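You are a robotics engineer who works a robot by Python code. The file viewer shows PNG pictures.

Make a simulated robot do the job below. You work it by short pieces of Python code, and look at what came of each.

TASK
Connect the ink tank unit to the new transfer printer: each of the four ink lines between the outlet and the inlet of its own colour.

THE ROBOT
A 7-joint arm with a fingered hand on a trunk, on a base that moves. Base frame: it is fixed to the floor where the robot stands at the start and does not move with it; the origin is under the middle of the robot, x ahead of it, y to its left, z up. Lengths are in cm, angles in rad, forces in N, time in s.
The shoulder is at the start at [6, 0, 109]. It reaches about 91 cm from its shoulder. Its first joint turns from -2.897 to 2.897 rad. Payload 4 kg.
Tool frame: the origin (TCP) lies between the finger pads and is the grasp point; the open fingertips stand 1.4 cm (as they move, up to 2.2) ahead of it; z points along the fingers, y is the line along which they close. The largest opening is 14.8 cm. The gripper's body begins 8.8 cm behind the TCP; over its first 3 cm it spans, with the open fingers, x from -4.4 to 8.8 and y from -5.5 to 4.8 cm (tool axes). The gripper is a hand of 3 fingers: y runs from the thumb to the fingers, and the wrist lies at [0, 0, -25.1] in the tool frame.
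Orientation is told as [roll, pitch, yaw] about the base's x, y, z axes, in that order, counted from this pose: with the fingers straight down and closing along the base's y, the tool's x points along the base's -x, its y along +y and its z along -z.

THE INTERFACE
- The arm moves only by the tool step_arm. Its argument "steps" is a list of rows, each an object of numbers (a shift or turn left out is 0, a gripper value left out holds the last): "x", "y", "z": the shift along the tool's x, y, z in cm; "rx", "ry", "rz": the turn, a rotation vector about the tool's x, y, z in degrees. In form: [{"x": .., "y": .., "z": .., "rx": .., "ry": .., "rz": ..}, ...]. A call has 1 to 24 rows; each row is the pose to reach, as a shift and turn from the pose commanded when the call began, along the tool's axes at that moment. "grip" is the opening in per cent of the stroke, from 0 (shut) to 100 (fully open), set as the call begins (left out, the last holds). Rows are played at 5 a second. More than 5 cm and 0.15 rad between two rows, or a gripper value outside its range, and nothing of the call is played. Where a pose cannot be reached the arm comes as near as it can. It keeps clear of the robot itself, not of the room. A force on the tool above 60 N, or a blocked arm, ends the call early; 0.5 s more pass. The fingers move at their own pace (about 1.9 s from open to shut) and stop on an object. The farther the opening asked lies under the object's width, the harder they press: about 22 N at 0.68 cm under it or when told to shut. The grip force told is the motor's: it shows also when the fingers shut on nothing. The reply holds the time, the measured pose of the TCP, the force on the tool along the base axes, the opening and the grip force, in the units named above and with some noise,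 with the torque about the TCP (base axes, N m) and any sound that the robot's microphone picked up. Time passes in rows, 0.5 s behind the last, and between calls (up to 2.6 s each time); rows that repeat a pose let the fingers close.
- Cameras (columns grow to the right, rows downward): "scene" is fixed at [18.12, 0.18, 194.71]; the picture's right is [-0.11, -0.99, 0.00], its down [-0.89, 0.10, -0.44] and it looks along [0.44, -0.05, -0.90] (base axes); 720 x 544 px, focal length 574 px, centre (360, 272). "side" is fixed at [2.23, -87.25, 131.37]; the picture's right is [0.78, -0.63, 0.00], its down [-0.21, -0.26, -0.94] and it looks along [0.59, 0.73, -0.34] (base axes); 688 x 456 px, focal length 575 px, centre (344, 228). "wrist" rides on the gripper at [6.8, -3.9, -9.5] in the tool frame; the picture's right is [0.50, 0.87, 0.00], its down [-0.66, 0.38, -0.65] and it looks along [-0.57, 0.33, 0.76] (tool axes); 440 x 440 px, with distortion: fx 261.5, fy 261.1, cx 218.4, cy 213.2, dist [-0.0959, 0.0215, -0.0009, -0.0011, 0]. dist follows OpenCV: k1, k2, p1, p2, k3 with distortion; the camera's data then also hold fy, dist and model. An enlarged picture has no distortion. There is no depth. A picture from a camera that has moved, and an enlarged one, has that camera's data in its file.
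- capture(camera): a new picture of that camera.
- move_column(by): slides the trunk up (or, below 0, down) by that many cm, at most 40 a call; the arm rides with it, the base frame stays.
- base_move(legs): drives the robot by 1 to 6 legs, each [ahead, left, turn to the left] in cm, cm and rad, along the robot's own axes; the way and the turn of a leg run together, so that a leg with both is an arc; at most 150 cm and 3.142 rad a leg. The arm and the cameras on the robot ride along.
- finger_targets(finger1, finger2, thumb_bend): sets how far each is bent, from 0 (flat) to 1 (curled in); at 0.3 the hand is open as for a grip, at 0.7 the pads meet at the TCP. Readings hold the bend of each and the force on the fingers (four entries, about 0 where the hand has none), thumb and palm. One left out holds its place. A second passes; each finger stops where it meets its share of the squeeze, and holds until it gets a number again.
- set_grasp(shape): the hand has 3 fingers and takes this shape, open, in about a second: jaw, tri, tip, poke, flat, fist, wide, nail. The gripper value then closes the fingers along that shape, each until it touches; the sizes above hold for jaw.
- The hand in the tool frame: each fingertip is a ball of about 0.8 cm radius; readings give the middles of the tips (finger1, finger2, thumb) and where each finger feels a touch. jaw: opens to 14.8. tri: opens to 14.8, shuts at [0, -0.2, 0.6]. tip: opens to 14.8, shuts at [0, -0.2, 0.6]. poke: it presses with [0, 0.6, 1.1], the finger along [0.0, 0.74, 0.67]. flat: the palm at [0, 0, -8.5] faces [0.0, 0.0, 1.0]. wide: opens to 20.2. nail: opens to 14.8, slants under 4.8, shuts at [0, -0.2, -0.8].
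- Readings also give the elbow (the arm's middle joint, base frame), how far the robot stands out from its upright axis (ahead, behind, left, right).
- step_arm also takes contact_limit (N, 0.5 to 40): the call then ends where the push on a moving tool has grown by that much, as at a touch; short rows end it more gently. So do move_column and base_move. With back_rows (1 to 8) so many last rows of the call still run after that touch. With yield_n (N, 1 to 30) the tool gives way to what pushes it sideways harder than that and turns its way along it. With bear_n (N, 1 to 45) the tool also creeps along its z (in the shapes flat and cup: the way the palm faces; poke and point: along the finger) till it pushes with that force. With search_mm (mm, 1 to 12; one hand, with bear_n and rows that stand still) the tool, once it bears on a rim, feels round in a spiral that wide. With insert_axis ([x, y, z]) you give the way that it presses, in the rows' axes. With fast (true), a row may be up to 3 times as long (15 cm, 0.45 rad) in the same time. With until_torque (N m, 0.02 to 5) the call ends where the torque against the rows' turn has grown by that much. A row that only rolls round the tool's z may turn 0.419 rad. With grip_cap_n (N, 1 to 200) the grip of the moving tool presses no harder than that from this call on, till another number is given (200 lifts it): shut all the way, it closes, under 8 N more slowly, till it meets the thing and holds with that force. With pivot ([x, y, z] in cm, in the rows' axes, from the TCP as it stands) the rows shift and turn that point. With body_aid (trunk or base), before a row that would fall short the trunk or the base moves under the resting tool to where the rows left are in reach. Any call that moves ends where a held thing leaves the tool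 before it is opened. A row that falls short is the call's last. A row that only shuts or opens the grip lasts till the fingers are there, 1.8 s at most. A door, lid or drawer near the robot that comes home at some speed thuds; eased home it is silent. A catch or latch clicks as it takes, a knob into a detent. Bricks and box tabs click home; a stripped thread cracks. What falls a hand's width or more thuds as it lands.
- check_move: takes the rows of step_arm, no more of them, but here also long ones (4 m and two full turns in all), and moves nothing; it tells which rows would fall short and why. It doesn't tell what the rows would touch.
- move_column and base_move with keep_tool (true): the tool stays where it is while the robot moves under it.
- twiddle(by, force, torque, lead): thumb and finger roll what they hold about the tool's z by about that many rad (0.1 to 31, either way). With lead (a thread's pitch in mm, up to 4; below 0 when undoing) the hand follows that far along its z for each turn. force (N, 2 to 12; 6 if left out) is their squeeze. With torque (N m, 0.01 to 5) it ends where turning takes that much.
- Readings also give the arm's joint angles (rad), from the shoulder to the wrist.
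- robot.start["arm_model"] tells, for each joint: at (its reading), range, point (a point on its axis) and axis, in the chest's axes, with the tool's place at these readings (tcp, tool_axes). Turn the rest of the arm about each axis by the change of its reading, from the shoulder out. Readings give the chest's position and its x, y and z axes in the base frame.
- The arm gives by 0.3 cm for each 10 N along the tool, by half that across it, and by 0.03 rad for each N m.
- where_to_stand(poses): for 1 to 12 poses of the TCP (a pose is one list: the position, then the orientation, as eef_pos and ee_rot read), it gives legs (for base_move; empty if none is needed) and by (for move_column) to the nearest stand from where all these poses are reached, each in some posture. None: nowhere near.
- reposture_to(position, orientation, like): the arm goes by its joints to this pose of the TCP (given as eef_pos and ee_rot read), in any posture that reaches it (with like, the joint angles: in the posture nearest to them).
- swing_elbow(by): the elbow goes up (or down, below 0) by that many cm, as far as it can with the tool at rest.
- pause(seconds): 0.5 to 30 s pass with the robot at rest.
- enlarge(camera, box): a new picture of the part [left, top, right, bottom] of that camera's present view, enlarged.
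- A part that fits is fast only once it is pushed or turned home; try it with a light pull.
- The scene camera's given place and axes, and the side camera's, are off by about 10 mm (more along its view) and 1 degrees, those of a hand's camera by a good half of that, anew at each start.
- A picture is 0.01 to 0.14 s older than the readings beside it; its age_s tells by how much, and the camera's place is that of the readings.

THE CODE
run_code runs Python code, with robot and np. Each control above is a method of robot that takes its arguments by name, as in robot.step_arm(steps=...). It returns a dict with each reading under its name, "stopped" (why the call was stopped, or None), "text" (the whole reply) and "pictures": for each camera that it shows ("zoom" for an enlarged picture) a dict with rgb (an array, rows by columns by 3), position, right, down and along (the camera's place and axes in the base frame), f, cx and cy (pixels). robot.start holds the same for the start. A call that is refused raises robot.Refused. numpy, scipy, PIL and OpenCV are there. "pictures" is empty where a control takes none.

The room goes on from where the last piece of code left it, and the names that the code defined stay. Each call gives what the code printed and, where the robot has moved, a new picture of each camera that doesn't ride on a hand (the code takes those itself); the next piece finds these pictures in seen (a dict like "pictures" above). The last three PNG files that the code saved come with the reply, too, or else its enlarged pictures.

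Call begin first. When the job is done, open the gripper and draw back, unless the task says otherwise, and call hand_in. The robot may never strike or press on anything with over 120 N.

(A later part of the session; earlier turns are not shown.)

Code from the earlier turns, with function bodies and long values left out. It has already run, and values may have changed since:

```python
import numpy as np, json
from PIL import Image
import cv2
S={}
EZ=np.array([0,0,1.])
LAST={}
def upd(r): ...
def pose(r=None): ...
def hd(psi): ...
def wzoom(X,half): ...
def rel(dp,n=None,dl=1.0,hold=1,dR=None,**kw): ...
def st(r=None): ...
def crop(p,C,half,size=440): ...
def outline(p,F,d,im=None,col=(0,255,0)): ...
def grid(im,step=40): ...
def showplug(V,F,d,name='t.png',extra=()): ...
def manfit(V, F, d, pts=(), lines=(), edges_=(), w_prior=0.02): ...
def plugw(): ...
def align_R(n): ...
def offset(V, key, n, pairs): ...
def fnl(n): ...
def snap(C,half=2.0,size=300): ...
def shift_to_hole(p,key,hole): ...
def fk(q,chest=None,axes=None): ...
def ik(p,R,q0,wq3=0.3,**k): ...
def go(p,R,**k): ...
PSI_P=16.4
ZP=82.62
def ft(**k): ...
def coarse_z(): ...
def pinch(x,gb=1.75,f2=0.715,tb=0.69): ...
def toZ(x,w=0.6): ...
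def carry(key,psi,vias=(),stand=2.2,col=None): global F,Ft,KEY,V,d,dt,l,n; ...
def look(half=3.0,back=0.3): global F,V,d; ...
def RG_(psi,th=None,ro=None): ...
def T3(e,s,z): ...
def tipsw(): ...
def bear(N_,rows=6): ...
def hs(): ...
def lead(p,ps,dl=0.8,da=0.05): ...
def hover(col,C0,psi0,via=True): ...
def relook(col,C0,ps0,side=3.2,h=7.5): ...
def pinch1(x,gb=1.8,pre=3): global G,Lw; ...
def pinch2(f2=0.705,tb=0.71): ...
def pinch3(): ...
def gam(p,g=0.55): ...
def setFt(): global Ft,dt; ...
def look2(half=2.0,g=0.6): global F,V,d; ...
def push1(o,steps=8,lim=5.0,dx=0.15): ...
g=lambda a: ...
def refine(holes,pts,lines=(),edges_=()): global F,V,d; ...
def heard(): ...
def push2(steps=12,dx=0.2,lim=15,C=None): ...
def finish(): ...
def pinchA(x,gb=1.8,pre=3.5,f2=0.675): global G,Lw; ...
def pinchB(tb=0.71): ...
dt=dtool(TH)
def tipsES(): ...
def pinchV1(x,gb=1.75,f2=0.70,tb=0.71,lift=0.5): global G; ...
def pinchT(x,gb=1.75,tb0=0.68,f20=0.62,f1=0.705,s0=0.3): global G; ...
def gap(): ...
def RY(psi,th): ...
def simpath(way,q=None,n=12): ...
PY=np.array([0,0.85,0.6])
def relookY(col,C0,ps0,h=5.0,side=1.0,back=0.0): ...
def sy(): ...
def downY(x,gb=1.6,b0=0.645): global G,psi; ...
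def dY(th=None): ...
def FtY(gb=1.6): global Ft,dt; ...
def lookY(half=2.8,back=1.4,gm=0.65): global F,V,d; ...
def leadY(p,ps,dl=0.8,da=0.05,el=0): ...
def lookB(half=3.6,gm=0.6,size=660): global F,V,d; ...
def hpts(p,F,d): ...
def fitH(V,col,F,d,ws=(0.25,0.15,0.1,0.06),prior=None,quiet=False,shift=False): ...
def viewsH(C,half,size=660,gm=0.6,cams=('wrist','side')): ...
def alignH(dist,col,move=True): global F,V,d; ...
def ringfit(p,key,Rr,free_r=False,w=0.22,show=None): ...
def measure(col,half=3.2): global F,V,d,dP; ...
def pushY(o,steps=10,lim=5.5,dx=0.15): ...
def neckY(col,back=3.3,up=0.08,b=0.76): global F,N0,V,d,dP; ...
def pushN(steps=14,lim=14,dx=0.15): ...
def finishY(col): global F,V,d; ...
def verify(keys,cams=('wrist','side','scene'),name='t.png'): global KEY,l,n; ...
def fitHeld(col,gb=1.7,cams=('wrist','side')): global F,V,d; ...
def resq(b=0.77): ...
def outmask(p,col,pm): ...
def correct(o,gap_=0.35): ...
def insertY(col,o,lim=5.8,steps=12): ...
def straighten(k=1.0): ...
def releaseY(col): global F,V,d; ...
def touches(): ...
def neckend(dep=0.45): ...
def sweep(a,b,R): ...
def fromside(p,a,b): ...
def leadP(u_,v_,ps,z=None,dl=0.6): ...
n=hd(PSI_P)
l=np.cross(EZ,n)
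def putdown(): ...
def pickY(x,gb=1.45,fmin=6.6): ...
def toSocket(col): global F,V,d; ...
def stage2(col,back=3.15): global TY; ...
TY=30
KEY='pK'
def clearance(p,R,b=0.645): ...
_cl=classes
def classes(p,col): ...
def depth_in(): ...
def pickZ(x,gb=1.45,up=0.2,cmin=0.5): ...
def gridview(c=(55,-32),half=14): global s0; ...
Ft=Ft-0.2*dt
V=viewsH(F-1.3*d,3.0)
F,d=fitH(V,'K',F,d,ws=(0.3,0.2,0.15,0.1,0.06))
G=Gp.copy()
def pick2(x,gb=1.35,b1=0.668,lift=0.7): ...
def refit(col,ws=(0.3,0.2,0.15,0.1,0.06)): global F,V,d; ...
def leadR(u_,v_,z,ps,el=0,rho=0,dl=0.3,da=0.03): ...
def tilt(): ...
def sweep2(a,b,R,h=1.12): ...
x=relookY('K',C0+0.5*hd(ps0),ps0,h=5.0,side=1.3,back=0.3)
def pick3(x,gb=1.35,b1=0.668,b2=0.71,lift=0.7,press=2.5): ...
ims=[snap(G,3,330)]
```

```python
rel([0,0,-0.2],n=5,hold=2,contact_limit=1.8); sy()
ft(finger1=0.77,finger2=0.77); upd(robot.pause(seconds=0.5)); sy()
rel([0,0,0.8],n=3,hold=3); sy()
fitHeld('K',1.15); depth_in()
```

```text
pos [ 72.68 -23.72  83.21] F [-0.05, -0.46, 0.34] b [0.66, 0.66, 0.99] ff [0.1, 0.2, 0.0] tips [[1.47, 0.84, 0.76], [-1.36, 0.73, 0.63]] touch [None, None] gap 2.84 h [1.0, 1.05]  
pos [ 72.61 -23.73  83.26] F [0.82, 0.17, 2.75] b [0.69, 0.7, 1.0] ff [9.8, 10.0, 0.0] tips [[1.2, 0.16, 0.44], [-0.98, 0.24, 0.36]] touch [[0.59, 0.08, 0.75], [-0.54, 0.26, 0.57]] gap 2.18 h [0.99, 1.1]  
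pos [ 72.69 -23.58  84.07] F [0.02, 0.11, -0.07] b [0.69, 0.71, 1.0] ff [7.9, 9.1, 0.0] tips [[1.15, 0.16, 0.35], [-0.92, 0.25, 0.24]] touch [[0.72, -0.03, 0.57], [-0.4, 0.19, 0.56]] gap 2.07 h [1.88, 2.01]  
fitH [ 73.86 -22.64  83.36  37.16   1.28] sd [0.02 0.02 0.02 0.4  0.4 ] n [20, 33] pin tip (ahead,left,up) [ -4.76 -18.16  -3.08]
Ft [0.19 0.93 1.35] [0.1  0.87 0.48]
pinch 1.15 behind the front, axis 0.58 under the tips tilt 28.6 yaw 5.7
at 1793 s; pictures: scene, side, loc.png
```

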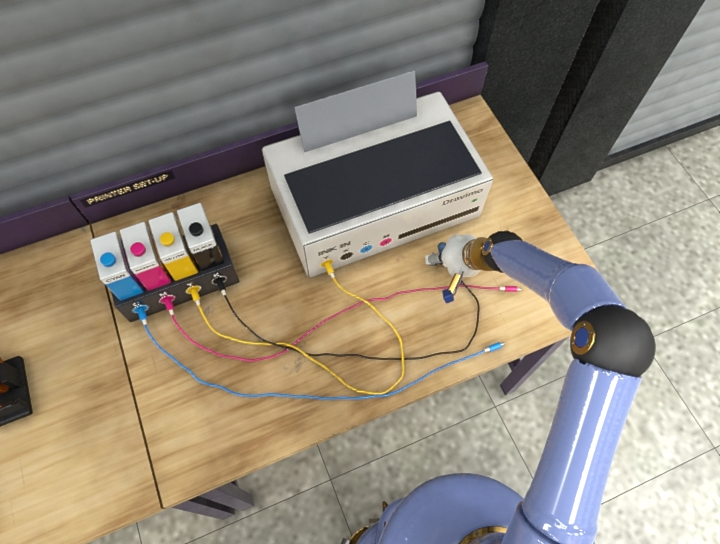

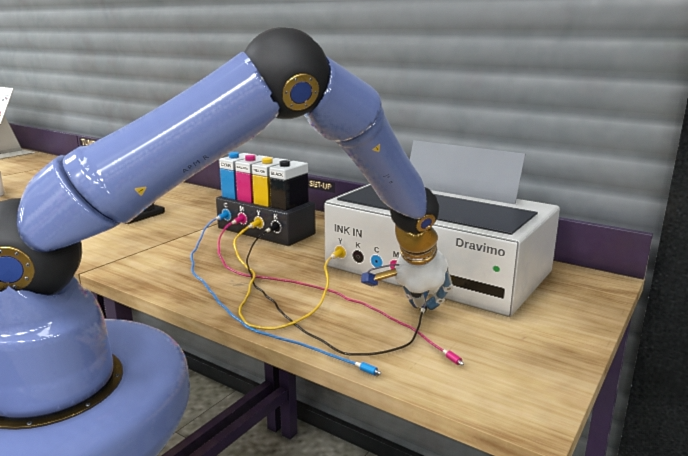

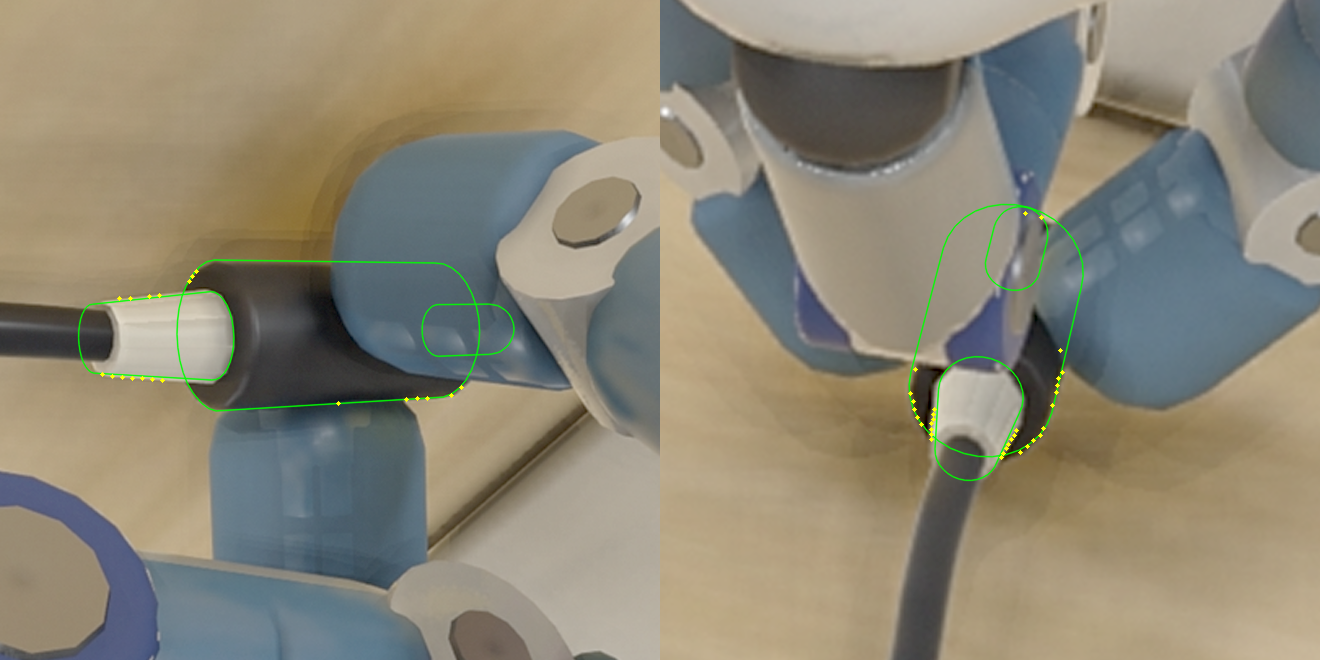

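```python
leadR(65.5,-38,ZP+0.6,40,dl=0.4)
leadR(65.5,-33,ZP+0.6,38,dl=0.4)
refit('K',ws=(0.25,0.15,0.1,0.06))
```

```text
pos [ 72.22 -19.78  84.02] F [-0.4, -0.2, -0.1] b [0.69, 0.71, 1.0] ff [7.7, 9.0, 0.0] tips [[1.15, 0.16, 0.35], [-0.92, 0.25, 0.24]] touch [[0.72, 0.01, 0.54], [-0.38, 0.21, 0.57]] gap 2.07 h [1.83, 1.95]  
pos [ 70.83 -15.06  83.86] F [-0.8, -0.1, -0.4] b [0.69, 0.71, 1.0] ff [7.7, 8.9, 0.0] tips [[1.15, 0.16, 0.35], [-0.81, 0.26, 0.32]] touch [[0.7, -0.05, 0.54], [-0.42, 0.13, 0.5]] gap 1.96 h [1.66, 1.73]  
fitH [ 71.92 -14.07  83.13  39.88  -0.03] sd [0.02 0.02 0.02 0.35 0.31] n [36, 39] pin tip (ahead,left,up) [-4.22 -9.36 -3.33]
pinch 1.12 behind the front, axis 0.52 under the tips tilt 28.4 yaw 7.1
at 1799 s; pictures: scene, side, loc.png
```

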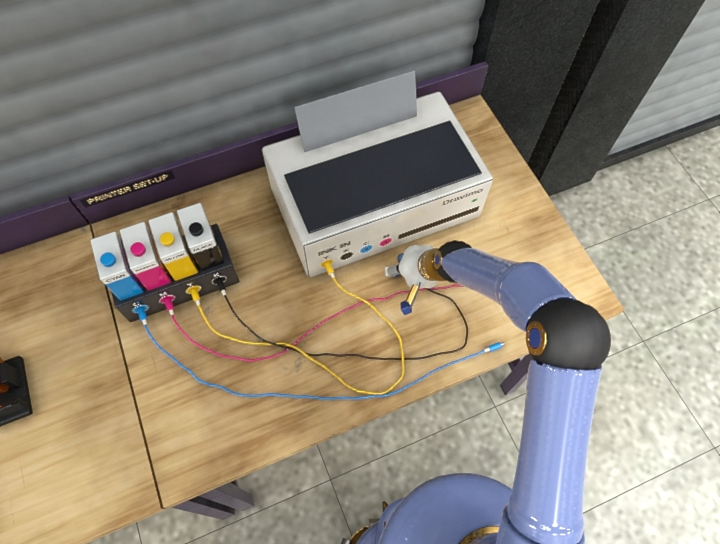

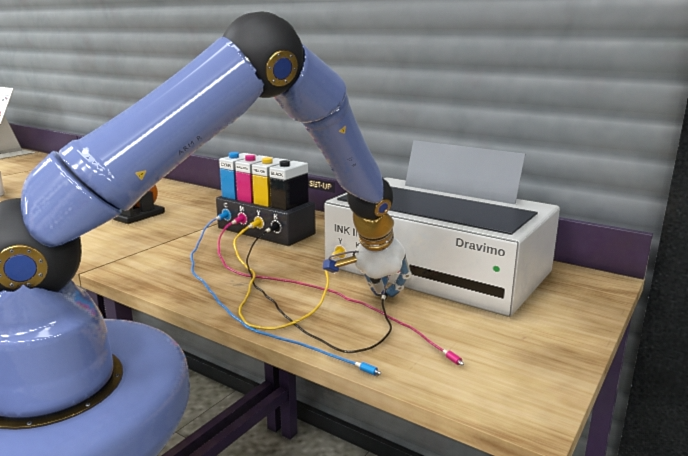

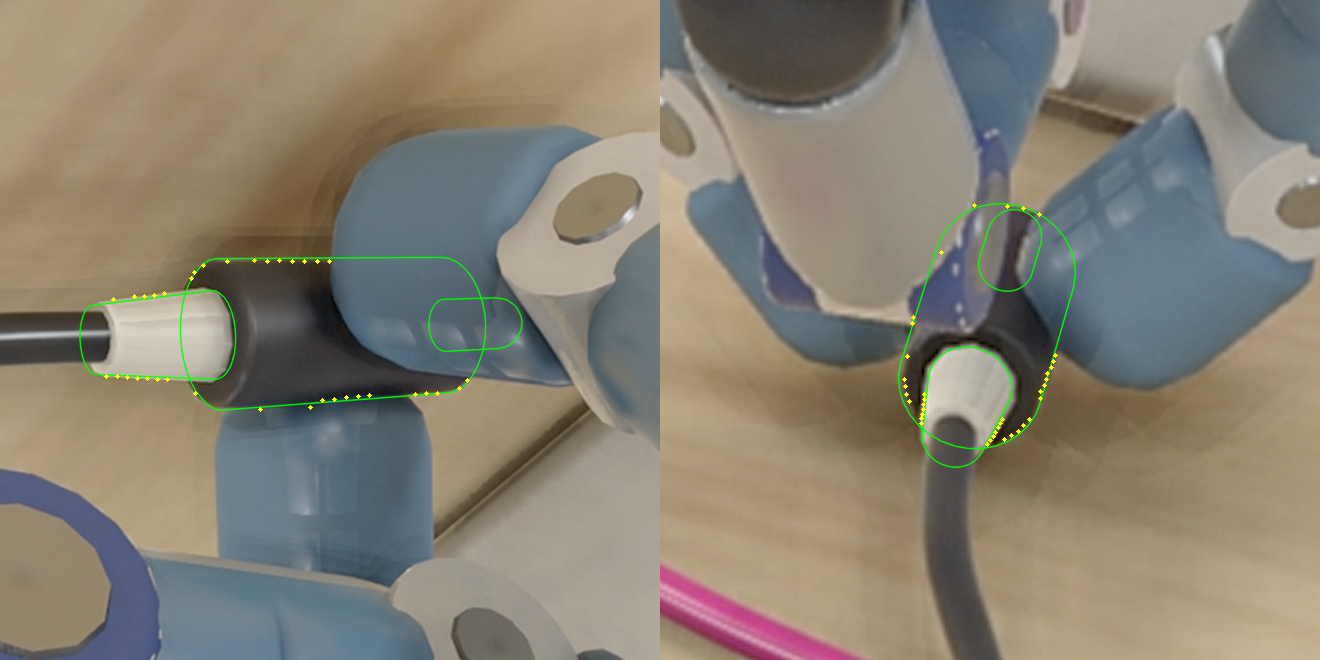

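```python
leadR(65.7,-28,ZP+0.8,25,dl=0.4); leadR(66,-26.5,ZP+2.4,18,el=5,dl=0.4)
refit('K',ws=(0.25,0.15,0.1,0.06))
if tilt()>24:
    leadR(66.2,-23.4,S[KEY][2],16.4,dl=0.4); refit('K',ws=(0.25,0.15,0.1,0.06))
    R=align_R(n); print('clearance at 3 mm',clearance(S[KEY]-0.6*n-R@Ft,R,b=0.70))
```

```text
pos [69.66 -9.63 84.06] F [-0.1, 0.4, -0.4] b [0.69, 0.71, 1.0] ff [7.9, 8.9, 0.0] tips [[1.15, 0.16, 0.35], [-0.81, 0.26, 0.32]] touch [[0.72, -0.04, 0.58], [-0.4, 0.2, 0.52]] gap 1.96 h [1.86, 1.93]  
pos [69.27 -7.97 85.69] F [0.0, 0.5, 0.2] b [0.7, 0.71, 1.0] ff [7.6, 8.7, 0.0] tips [[1.15, 0.16, 0.35], [-0.81, 0.26, 0.32]] touch [[0.75, 0.04, 0.64], [-0.4, 0.21, 0.52]] gap 1.96 h [3.51, 3.6]  
fitH [70.67 -7.44 85.07 19.96  4.85] sd [0.03 0.02 0.01 0.26 0.23] n [21, 22] pin tip (ahead,left,up) [-3.47 -2.94 -1.31]
pinch 1.09 behind the front, axis 0.56 under the tips tilt 28.5 yaw 8.9
pos [68.54 -4.84 87.05] F [-0.7, -0.1, -0.2] b [0.7, 0.71, 1.0] ff [7.7, 8.6, 0.0] tips [[1.15, 0.16, 0.35], [-0.81, 0.26, 0.32]] touch [[0.75, 0.06, 0.63], [-0.42, 0.2, 0.53]] gap 1.96 h [4.85, 4.93]  
fitH [70.04 -4.41 86.35 18.46  1.27] sd [0.02 0.01 0.01 0.25 0.2 ] n [24, 30] pin tip (ahead,left,up) [-3.22  0.13 -0.09]
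pinch 1.20 behind the front, axis 0.61 under the tips tilt 27.4 yaw 10.6
clearance at 3 mm 0.1
at 1807 s; pictures: scene, side, loc.png
```

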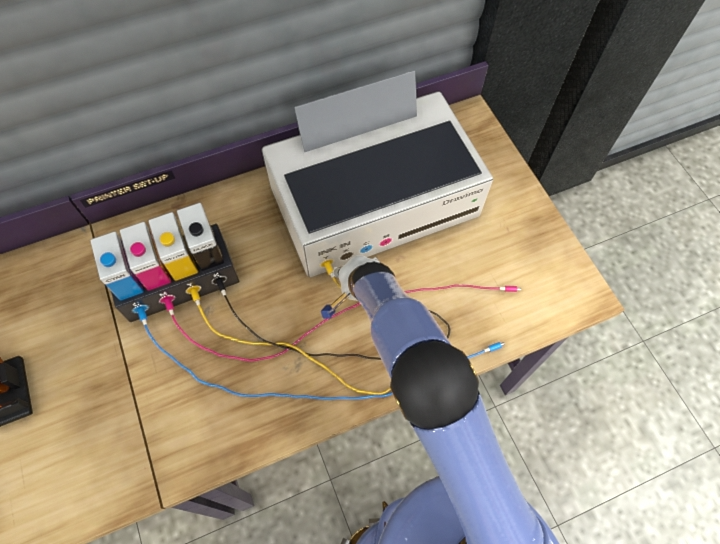

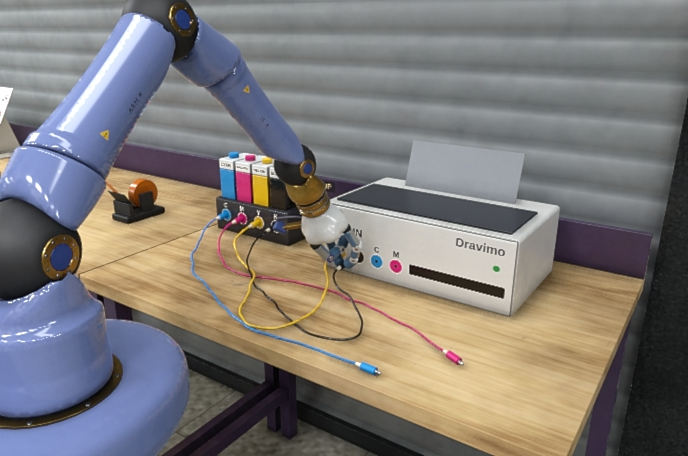

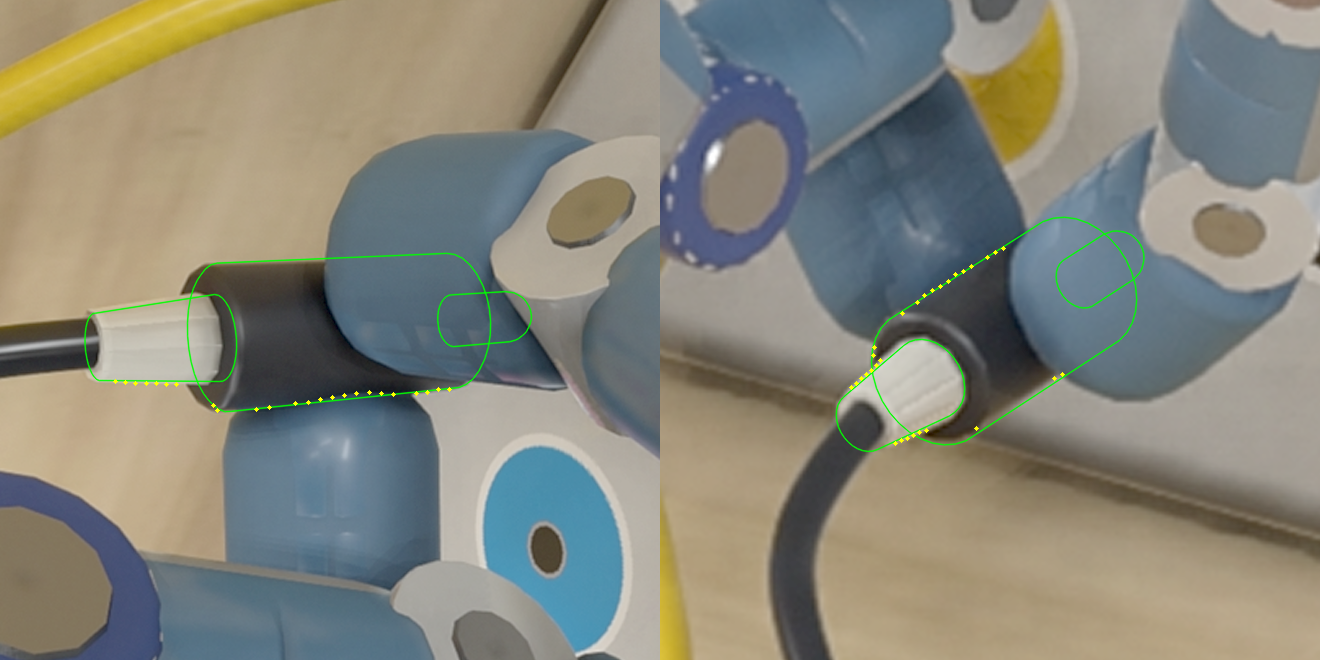

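```python
r0=V[0]['raw']; r1=V[1]['raw']
for y in range(245,300,5): print(y,r0[y,260],r0[y,300])
print()
for y in range(380,420,5): print(y,r0[y,300],r0[y,430])
print()
for y in range(290,460,10): print(y,r1[y,290],r1[y,340])
```

```text
245 [143 122  87] [141 117  83]
250 [144 121  87] [140 118  82]
255 [142 121  85] [139 117  82]
260 [138 119  87] [117  99  70]
265 [57 45 26] [44 33 20]
270 [43 34 24] [36 29 19]
275 [36 29 21] [30 25 18]
280 [31 25 17] [26 21 15]
285 [30 25 19] [20 18 15]
290 [29 24 19] [20 17 15]
295 [27 23 19] [17 16 16]

380 [18 19 21] [26 25 26]
385 [16 18 21] [34 34 35]
390 [15 17 21] [55 54 55]
395 [16 18 23] [140 132 124]
400 [13 18 23] [136 131 121]
405 [14 24 36] [139 132 122]
410 [22 37 53] [139 133 123]
415 [26 46 64] [109 107 102]

290 [28 30 33] [20 21 22]
300 [29 31 32] [15 17 18]
310 [28 28 30] [12 15 16]
320 [29 29 30] [12 14 17]
330 [59 58 60] [10 11 15]
340 [24 23 23] [13 13 18]
350 [41 40 37] [12 14 16]
360 [133 129 121] [13 14 16]
370 [161 157 146] [16 15 16]
380 [158 153 140] [20 18 18]
390 [154 146 131] [27 23 19]
400 [151 141 123] [39 31 23]
410 [153 138 117] [61 51 36]
420 [52 42 29] [74 67 55]
430 [23 17 13] [54 47 39]
440 [54 42 27] [46 37 28]
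450 [88 72 43] [69 55 36]
at 1807 s; pictures: none, as the robot has not moved
```

```python
def classes(p,col):
    pm,wm=_cl(p,col)
    if col=='K':
        rgb=cv2.GaussianBlur(p.get('raw',p['rgb']),(0,0),1).astype(int); v=rgb.max(2); ch=v-rgb.min(2); br=rgb[...,2]-rgb[...,0]
        pm=((v<90)&(ch<9+0.12*v)&(br<9))|((v<62)&(br<=0))
        wm=(v>105)&(ch<0.2*v+4)&(br<12)
    return pm,wm
F,d=fitH(V,'K',F-0.1*d,d,ws=(0.2,0.15,0.1,0.06)); setFt(); depth_in()
ms=[]
for p in V:
    pm,wm=classes(p,'K'); im=p['rgb'].copy(); im[pm]=(im[pm]*0.5+np.array([120,0,0])).astype(np.uint8); im[wm]=(im[wm]*0.5+np.array([0,120,0])).astype(np.uint8); ms.append(im)
Image.fromarray(np.hstack(ms)).save('t.png')
```

```text
fitH [69.94 -4.44 86.35 18.36  1.64] sd [0.01 0.01 0.01 0.26 0.21] n [38, 37] pin tip (ahead,left,up) [-3.33  0.12 -0.08]
pinch 1.10 behind the front, axis 0.61 under the tips tilt 27.1 yaw 10.5
at 1807 s; pictures: loc.png, t.png
```

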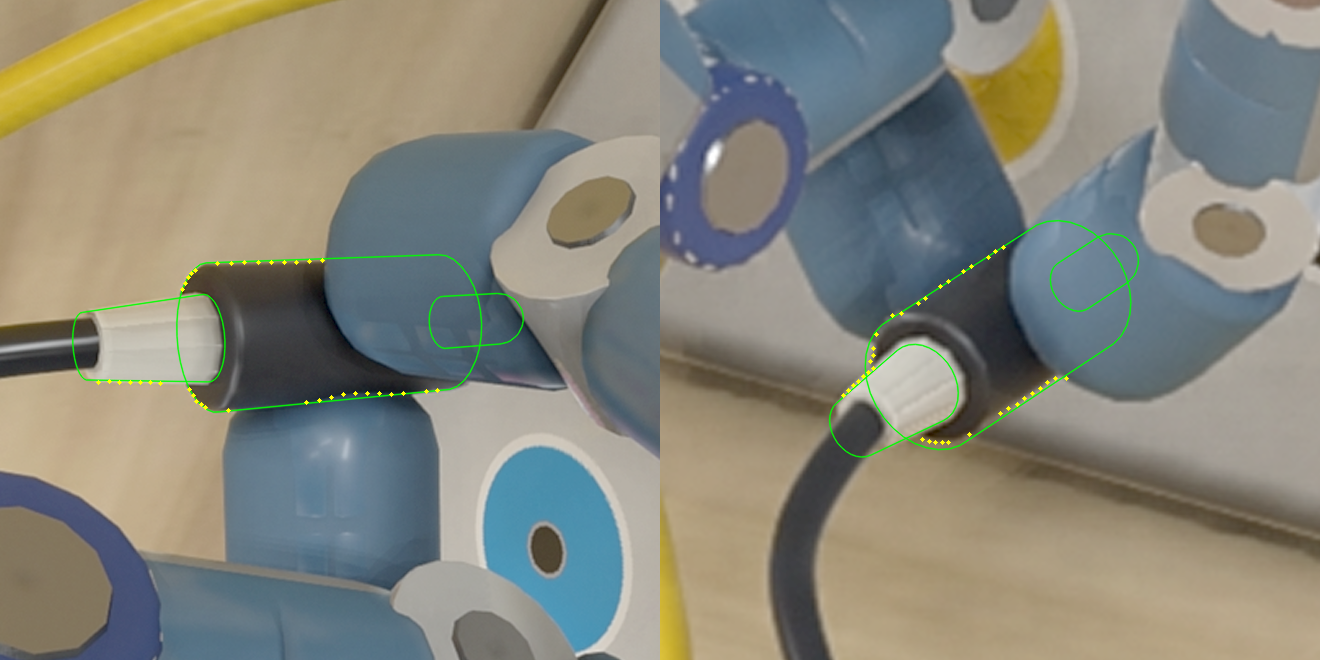

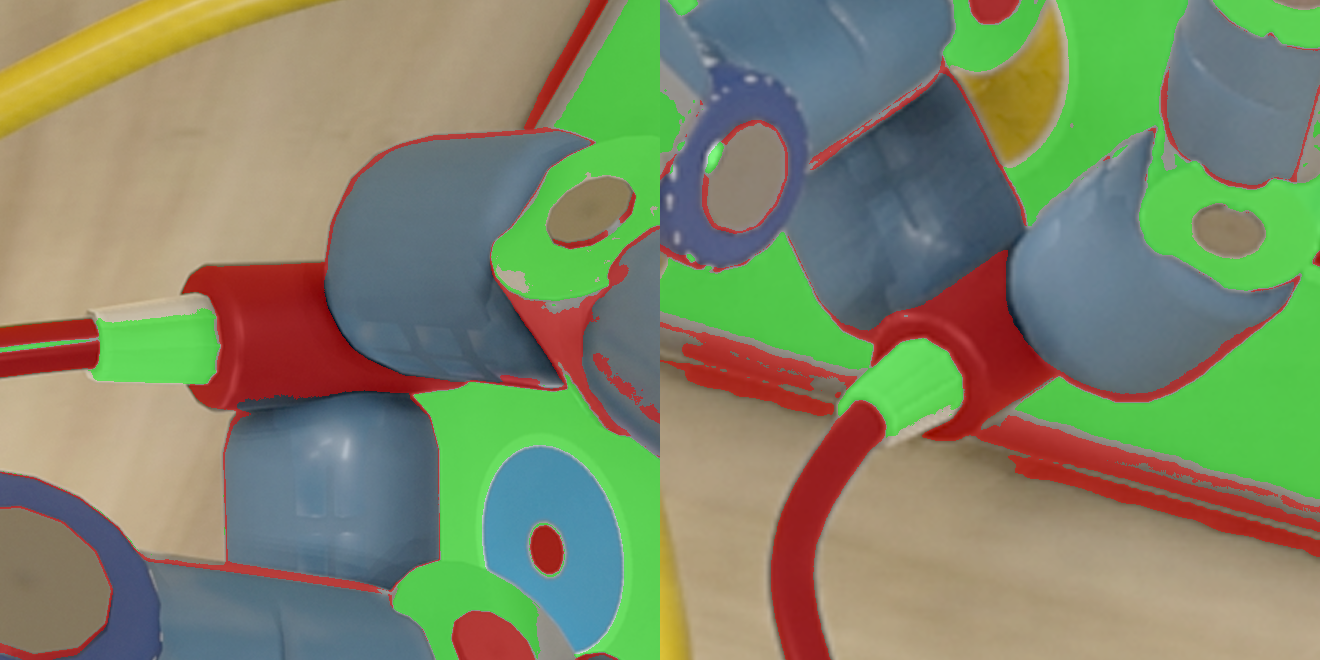

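```python
def putPin(o,ps,el=0,dl=0.3):
    yaw=np.degrees(np.arctan2(dt[0],np.hypot(dt[1],dt[2]))); tl=np.degrees(np.arctan2(dt[2],dt[1]))
    R=RY(ps-yaw,tl+el); tip=S[KEY]+o[0]*n+o[1]*l+o[2]*EZ; p=tip-R@(Ft+0.9*dt)
    print('clear',clearance(p,R,b=0.70),'at 3 mm',clearance(p+(0.3-o[0])*n,R,b=0.70))
    go(p,R,dl=dl,da=0.03,contact_limit=3); upd(robot.pause(seconds=0.5)); sy()
def meas2(col,half=3.2,ring=True):
    global F,d,V
    F,d=plugw(); V=viewsH(F-1.0*d,half)
    F,d=fitH(V,col,F,d,ws=(0.2,0.15,0.1,0.06)); setFt(); q=F+0.9*d-S[KEY]; return np.array([q@n,q@l,q[2]])
w=wzoom(S['pC'],2.0); w['raw']=w['rgb']; print(ringfit(w,'pC',1.40)[0]['position']-w['position'])
putPin([-0.8,0,0],21,el=1.5); o=meas2('K'); print(o)
Vr=[ringfit(p,KEY,1.40)[0] for p in V]
```

```text
ring pC [-0.1   0.02  0.  ] 70
[0.07 0.07 0.03]
clear 1.3 at 3 mm 0.2
pos [71.14 -4.43 87.26] F [-0.22, -0.25, -0.14] b [0.7, 0.71, 1.0] ff [7.7, 8.6, 0.1] tips [[1.19, 0.01, 0.4], [-0.81, 0.26, 0.32]] touch [[0.7, 0.06, 0.64], [-0.45, 0.24, 0.58]] gap 2.02 h [4.95, 5.13]  
fitH [72.54 -3.9  86.48 20.86  1.89] sd [0.01 0.01 0.01 0.27 0.23] n [36, 44] pin tip (ahead,left,up) [-0.68 -0.06  0.05]
[-0.68 -0.06  0.05]
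ring pK [ 0.02 -0.03 -0.  ] 18
ring pK [-0.01  0.    0.  ] 34
at 1810 s; pictures: scene, side, loc.png
```

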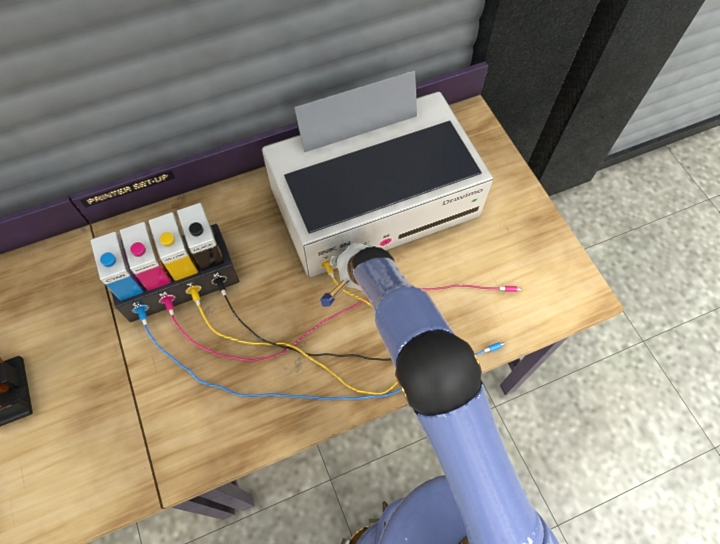

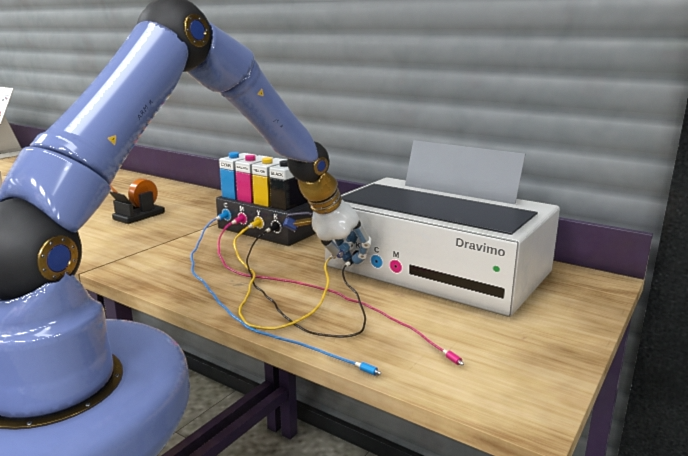

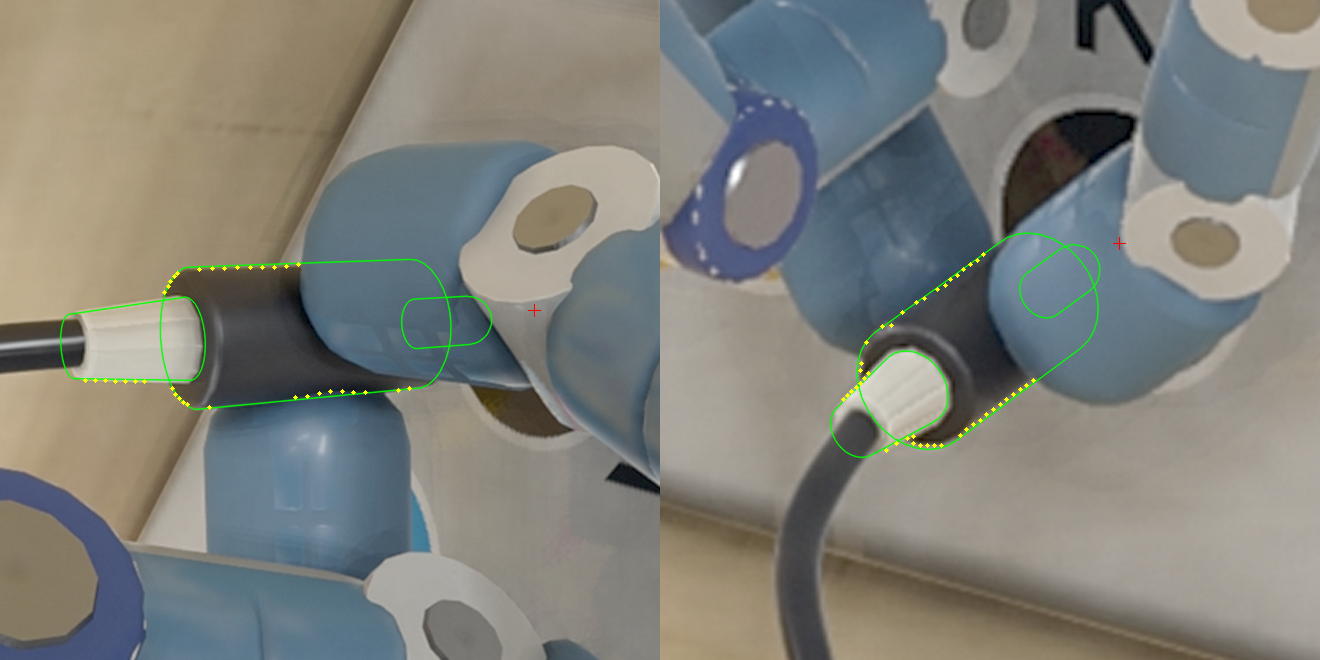

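```python
def feed(col,o,steps=8,lim=6.3,st=0.15):
    fs=[]
    for i in range(steps):
        c=np.clip(o[1:],-.08,.08) if o[0]<-0.02 else np.zeros(2)
        rel(st*n-c[0]*l-c[1]*EZ,n=2,hold=3,contact_limit=6); f=fnl(n); fs.append(-f[0]); P=pose()[0]-S[KEY]
        print(i,f,LAST['finger forces'][:2],'tcp',np.array([P@n,P@l,P[2]]),LAST['stopped'] or ''); o=meas2(col)
        el_=np.degrees(np.arcsin(d[2])); ya=np.degrees(np.arctan2(d[1],d[0]))-PSI_P
        if LAST['stopped'] or fs[-1]>lim or min(LAST['finger forces'][:2])<4.5 or abs(el_)>7 or abs(ya)>9: break
        if len(fs)>=3 and fs[-3]>1.5 and fs[-1]<fs[-3]+0.6: print('plateau'); break
        if o[0]<0.06 and fs[-1]>3.5: print('rim?'); break
    touches(); return o
rel(-o[1]*l-o[2]*EZ+(-o[0]-0.2)*n,n=3,hold=3,contact_limit=3); o=meas2('K'); print(o)
o=feed('K',o,steps=5)
```

```text
fitH [72.88 -3.9  86.42 20.54  2.3 ] sd [0.01 0.01 0.01 0.31 0.3 ] n [33, 43] pin tip (ahead,left,up) [-0.35 -0.16 -0.01]
[-0.35 -0.16 -0.01]
0 [-0.09 -0.21 -0.38] [7.8, 8.5] tcp [-2.43 -0.19  0.67] 
fitH [73.12 -3.65 86.37 21.09  2.38] sd [0.01 0.01 0.01 0.25 0.21] n [37, 38] pin tip (ahead,left,up) [-0.05  0.02 -0.05]
1 [-1.15 -1.13 -0.66] [7.7, 9.3] tcp [-2.33 -0.19  0.73] 
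fitH [73.15 -3.67 86.44 20.02  1.09] sd [0.01 0.01 0.01 0.28 0.25] n [33, 42] pin tip (ahead,left,up) [-0.03 -0.02 -0.  ]
2 [-1.86 -0.83 -0.27] [7.9, 9.1] tcp [-2.24 -0.2   0.76] 
fitH [73.19 -3.69 86.43 20.41  1.04] sd [0.01 0.01 0.01 0.29 0.25] n [35, 40] pin tip (ahead,left,up) [-0.   -0.04 -0.02]
3 [-3.2  -1.06  0.09] [8.1, 9.7] tcp [-2.   -0.17  0.82] 
fitH [73.29 -3.6  86.47 20.73 -0.51] sd [0.01 0.01 0.01 0.31 0.25] n [36, 39] pin tip (ahead,left,up) [ 0.13  0.01 -0.  ]
4 [-3.88 -0.55  0.11] [8.0, 9.7] tcp [-1.91 -0.11  0.86] 
fitH [73.37 -3.59 86.44 20.73 -0.46] sd [0.01 0.01 0.01 0.27 0.22] n [36, 40] pin tip (ahead,left,up) [ 0.2   0.01 -0.02]
touch [-1.64  0.43  0.44]
touch [-1.66 -0.64  0.48]
at 1817 s; pictures: scene, side, loc.png
```

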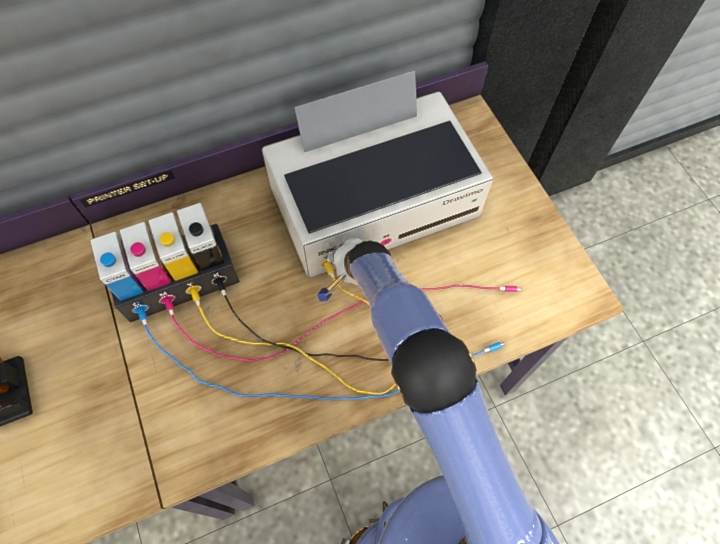

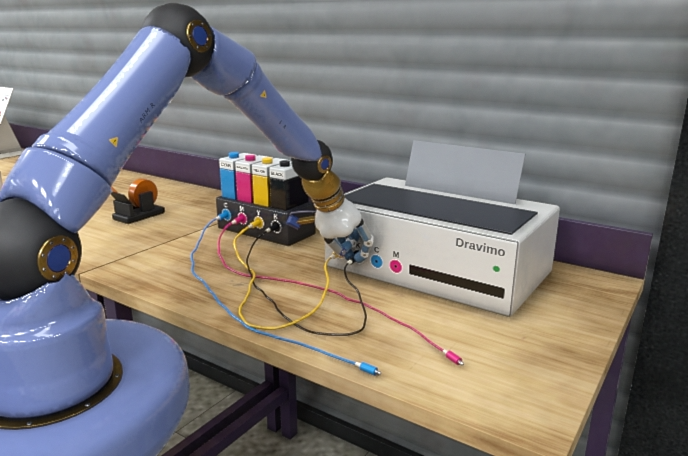

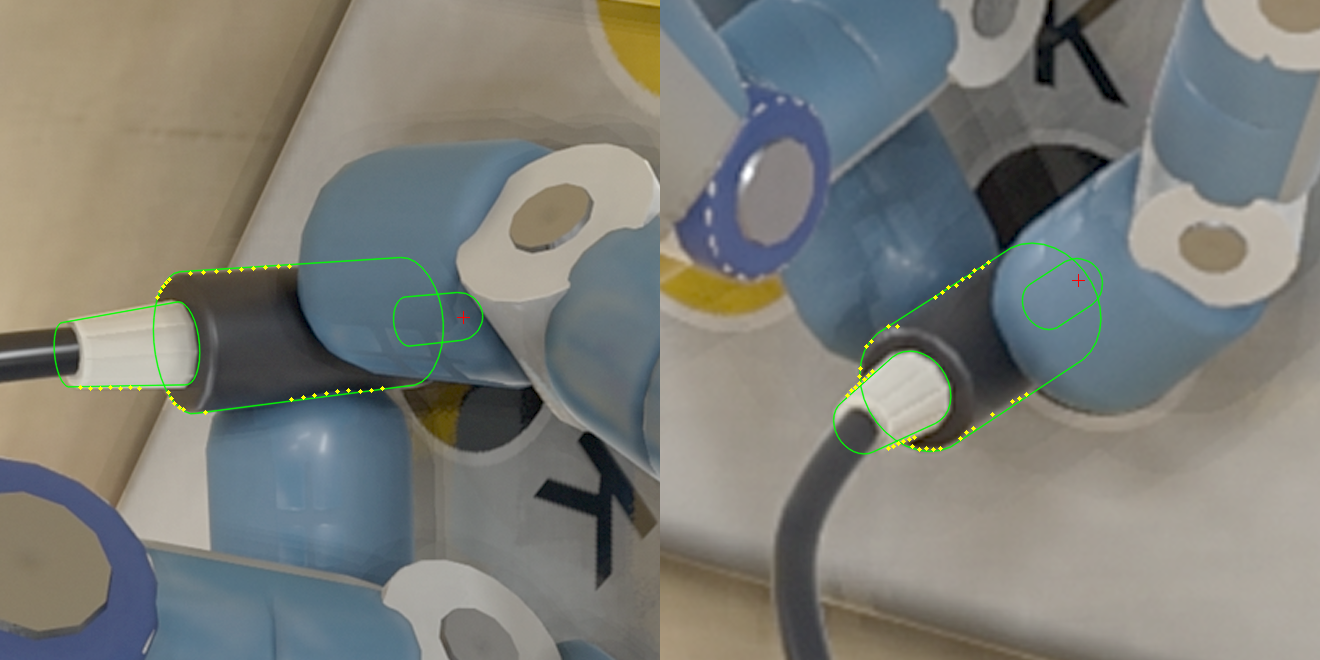

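```python
rel(0.12*l+0.05*n,n=2,hold=3); print(fnl(n)); o=meas2('K')
o=feed('K',o,steps=4,lim=7.0)
```

```text
[-4.4  -2.04  0.09]
fitH [73.16 -3.55 86.4  19.02  0.44] sd [0.01 0.01 0.01 0.37 0.3 ] n [35, 37] pin tip (ahead,left,up) [ 0.02  0.08 -0.06]
0 [-5.41 -1.63  0.16] [7.9, 10.5] tcp [-1.73 -0.03  0.89] 
fitH [73.43 -3.54 86.45 18.5  -0.8 ] sd [0.01 0.01 0.01 0.31 0.24] n [35, 38] pin tip (ahead,left,up) [ 0.28 -0.01 -0.02]
1 [-5.75 -1.44  1.49] [8.2, 10.2] tcp [-1.72 -0.09  0.79] 
fitH [73.41 -3.57 86.41 19.41  1.19] sd [0.01 0.01 0.01 0.33 0.28] n [37, 39] pin tip (ahead,left,up) [ 0.25 -0.01 -0.03]
2 [-6.95 -1.33  1.45] [8.4, 10.6] tcp [-1.54 -0.09  0.73] 
fitH [73.44 -3.52 86.38 18.78  0.6 ] sd [0.01 0.01 0.01 0.27 0.22] n [37, 37] pin tip (ahead,left,up) [ 0.3   0.02 -0.07]
3 [-7.6  -1.35  1.11] [8.6, 10.9] tcp [-1.56 -0.03  0.81] 
fitH [73.42 -3.53 86.4  19.12  0.63] sd [0.01 0.01 0.01 0.25 0.2 ] n [38, 46] pin tip (ahead,left,up) [ 0.27  0.02 -0.05]
touch [-1.52  0.45  0.37]
touch [-1.54 -0.59  0.39]
at 1823 s; pictures: scene, side, loc.png
```

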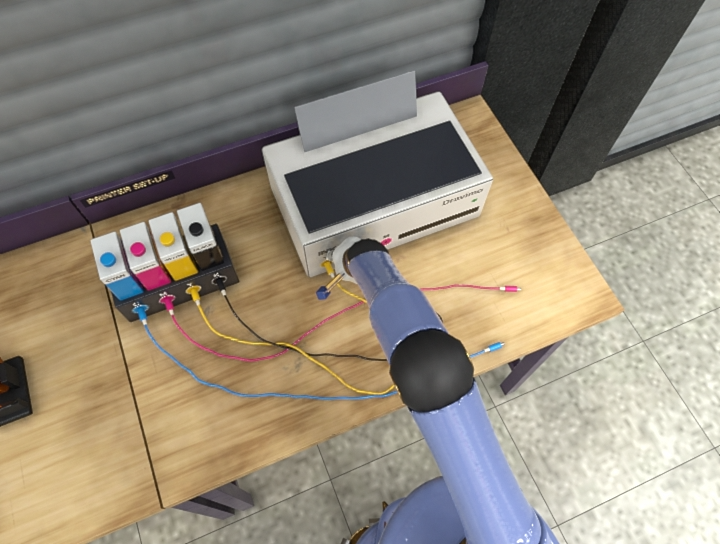

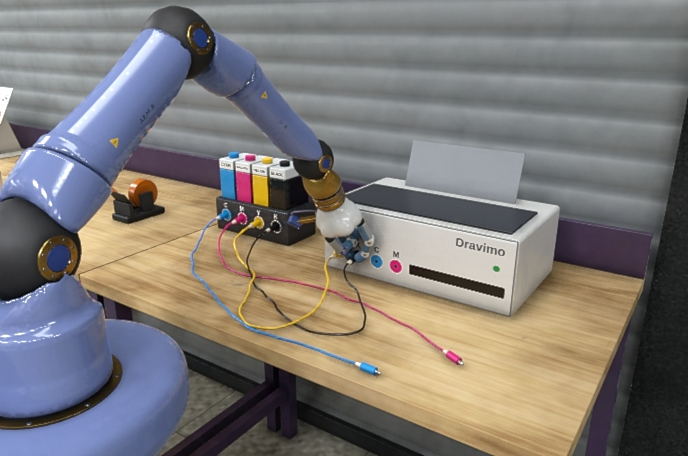

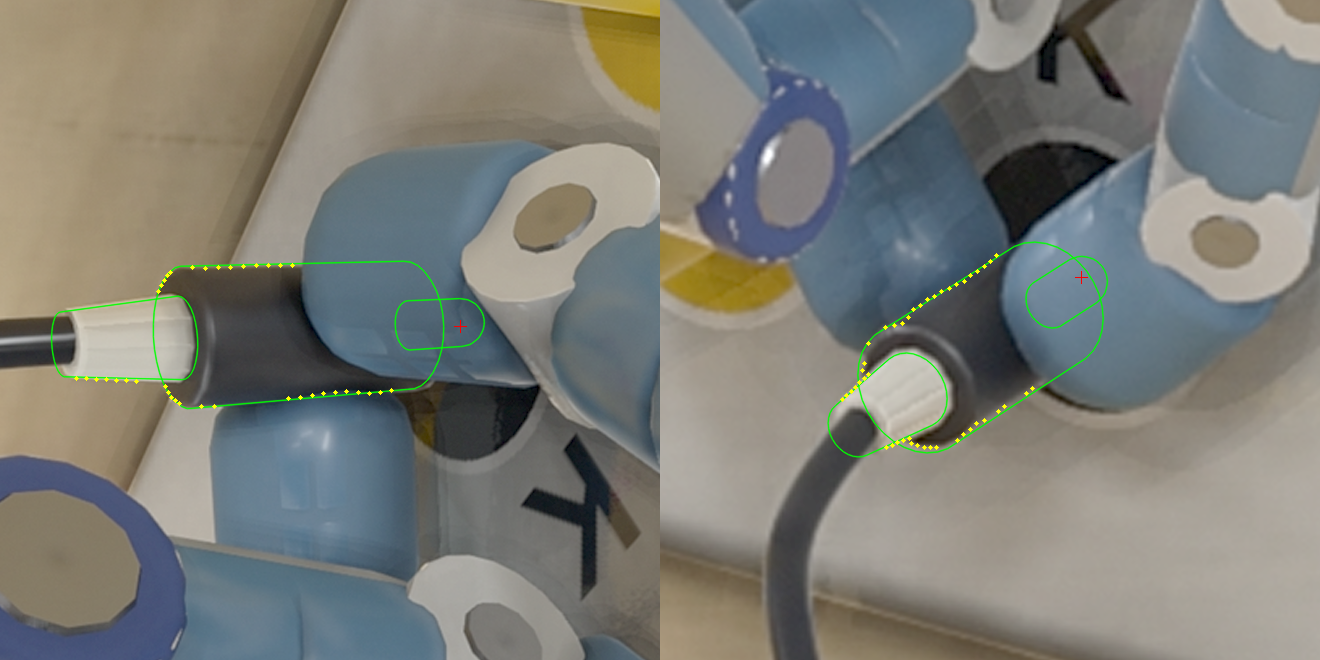

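```python
o=feed('K',o,steps=3,lim=9.3)
```

```text
0 [-9.44 -1.18  1.06] [8.9, 11.5] tcp [-1.35  0.04  0.79] 
fitH [73.53 -3.43 86.36 19.62  0.24] sd [0.01 0.01 0.01 0.26 0.21] n [37, 44] pin tip (ahead,left,up) [ 0.4   0.09 -0.1 ]
touch [-1.37  0.45  0.2 ]
touch [-1.34 -0.57  0.4 ]
at 1825 s; pictures: scene, side, loc.png
```

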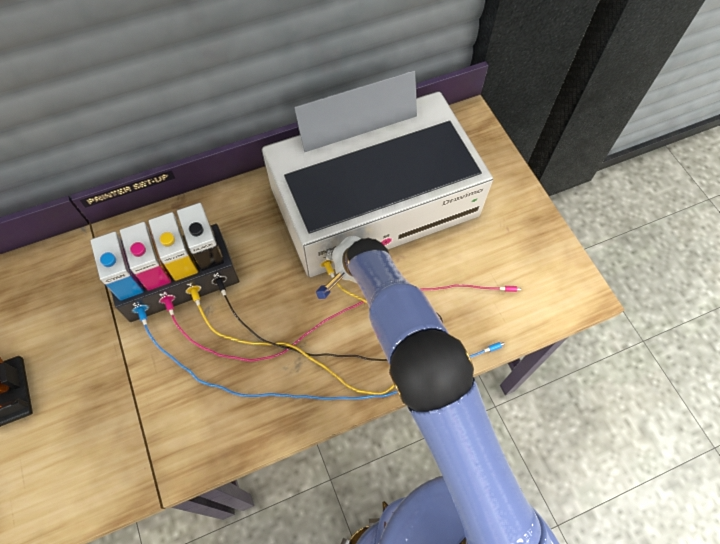

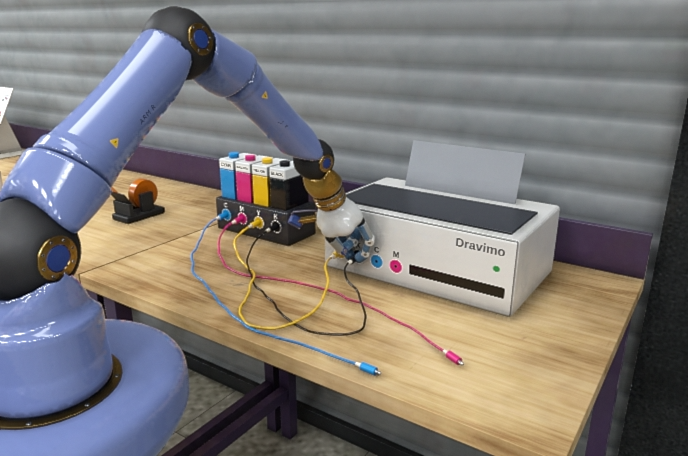

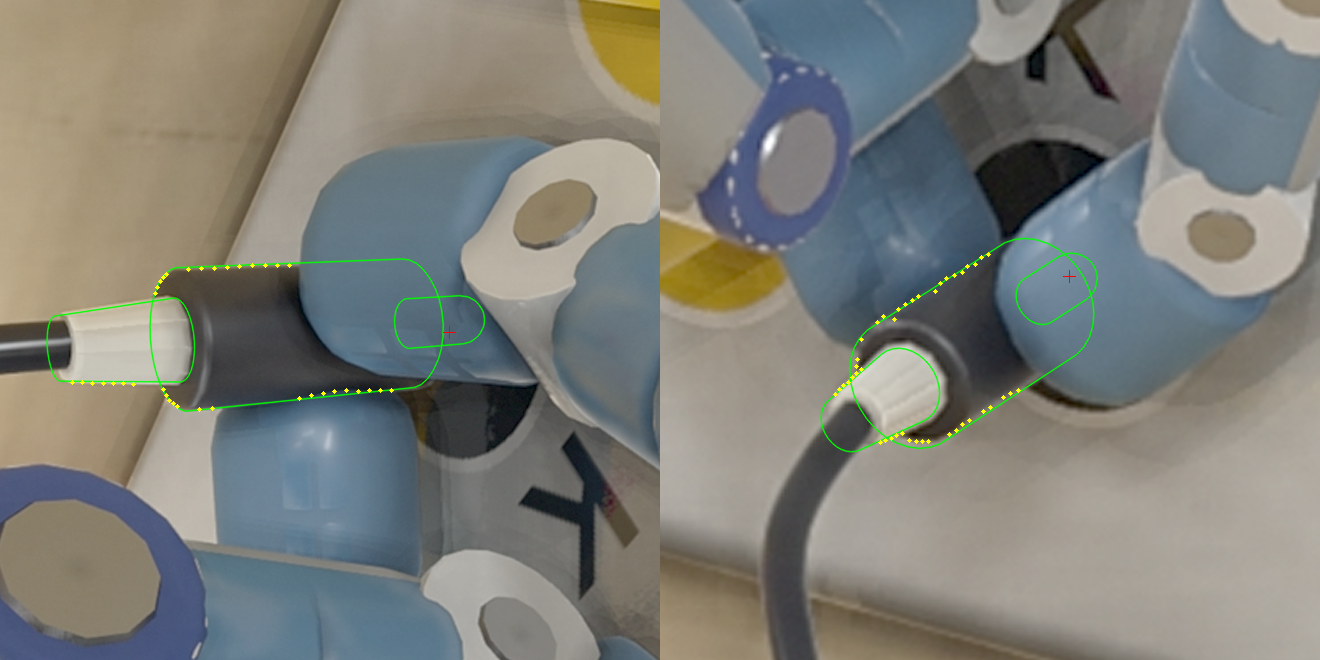

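```python
for i in range(3):
    rel(0.15*n,n=2,hold=3,contact_limit=6); P=pose()[0]-S[KEY]
    print(i,fnl(n),LAST['finger forces'][:2],'tcp',np.array([P@n,P@l,P[2]]),heard(),LAST['stopped'] or ''); touches()
    if heard() or LAST['stopped'] or fnl(n)[0]<-12.5: break
o=meas2('K')
```

```text
0 [-11.01  -1.     0.44] [9.5, 11.3] tcp [-1.14 -0.12  0.79] [] 
touch [-1.25  0.3   0.23]
touch [-1.2  -0.69  0.27]
1 [-10.6   -1.75   1.17] [10.2, 11.8] tcp [-1.07 -0.17  0.96] [] 
touch [-1.21  0.3   0.35]
touch [-1.13 -0.79  0.44]
2 [-11.72  -1.82   2.36] [11.7, 12.1] tcp [-1.01 -0.07  0.78] [] 
touch [-1.26  0.38  0.12]
touch [-1.07 -0.62  0.31]
fitH [73.55 -3.49 86.38 19.93 -0.02] sd [0.01 0.01 0.01 0.23 0.18] n [39, 40] pin tip (ahead,left,up) [ 0.41  0.04 -0.08]
at 1829 s; pictures: scene, side, loc.png
```

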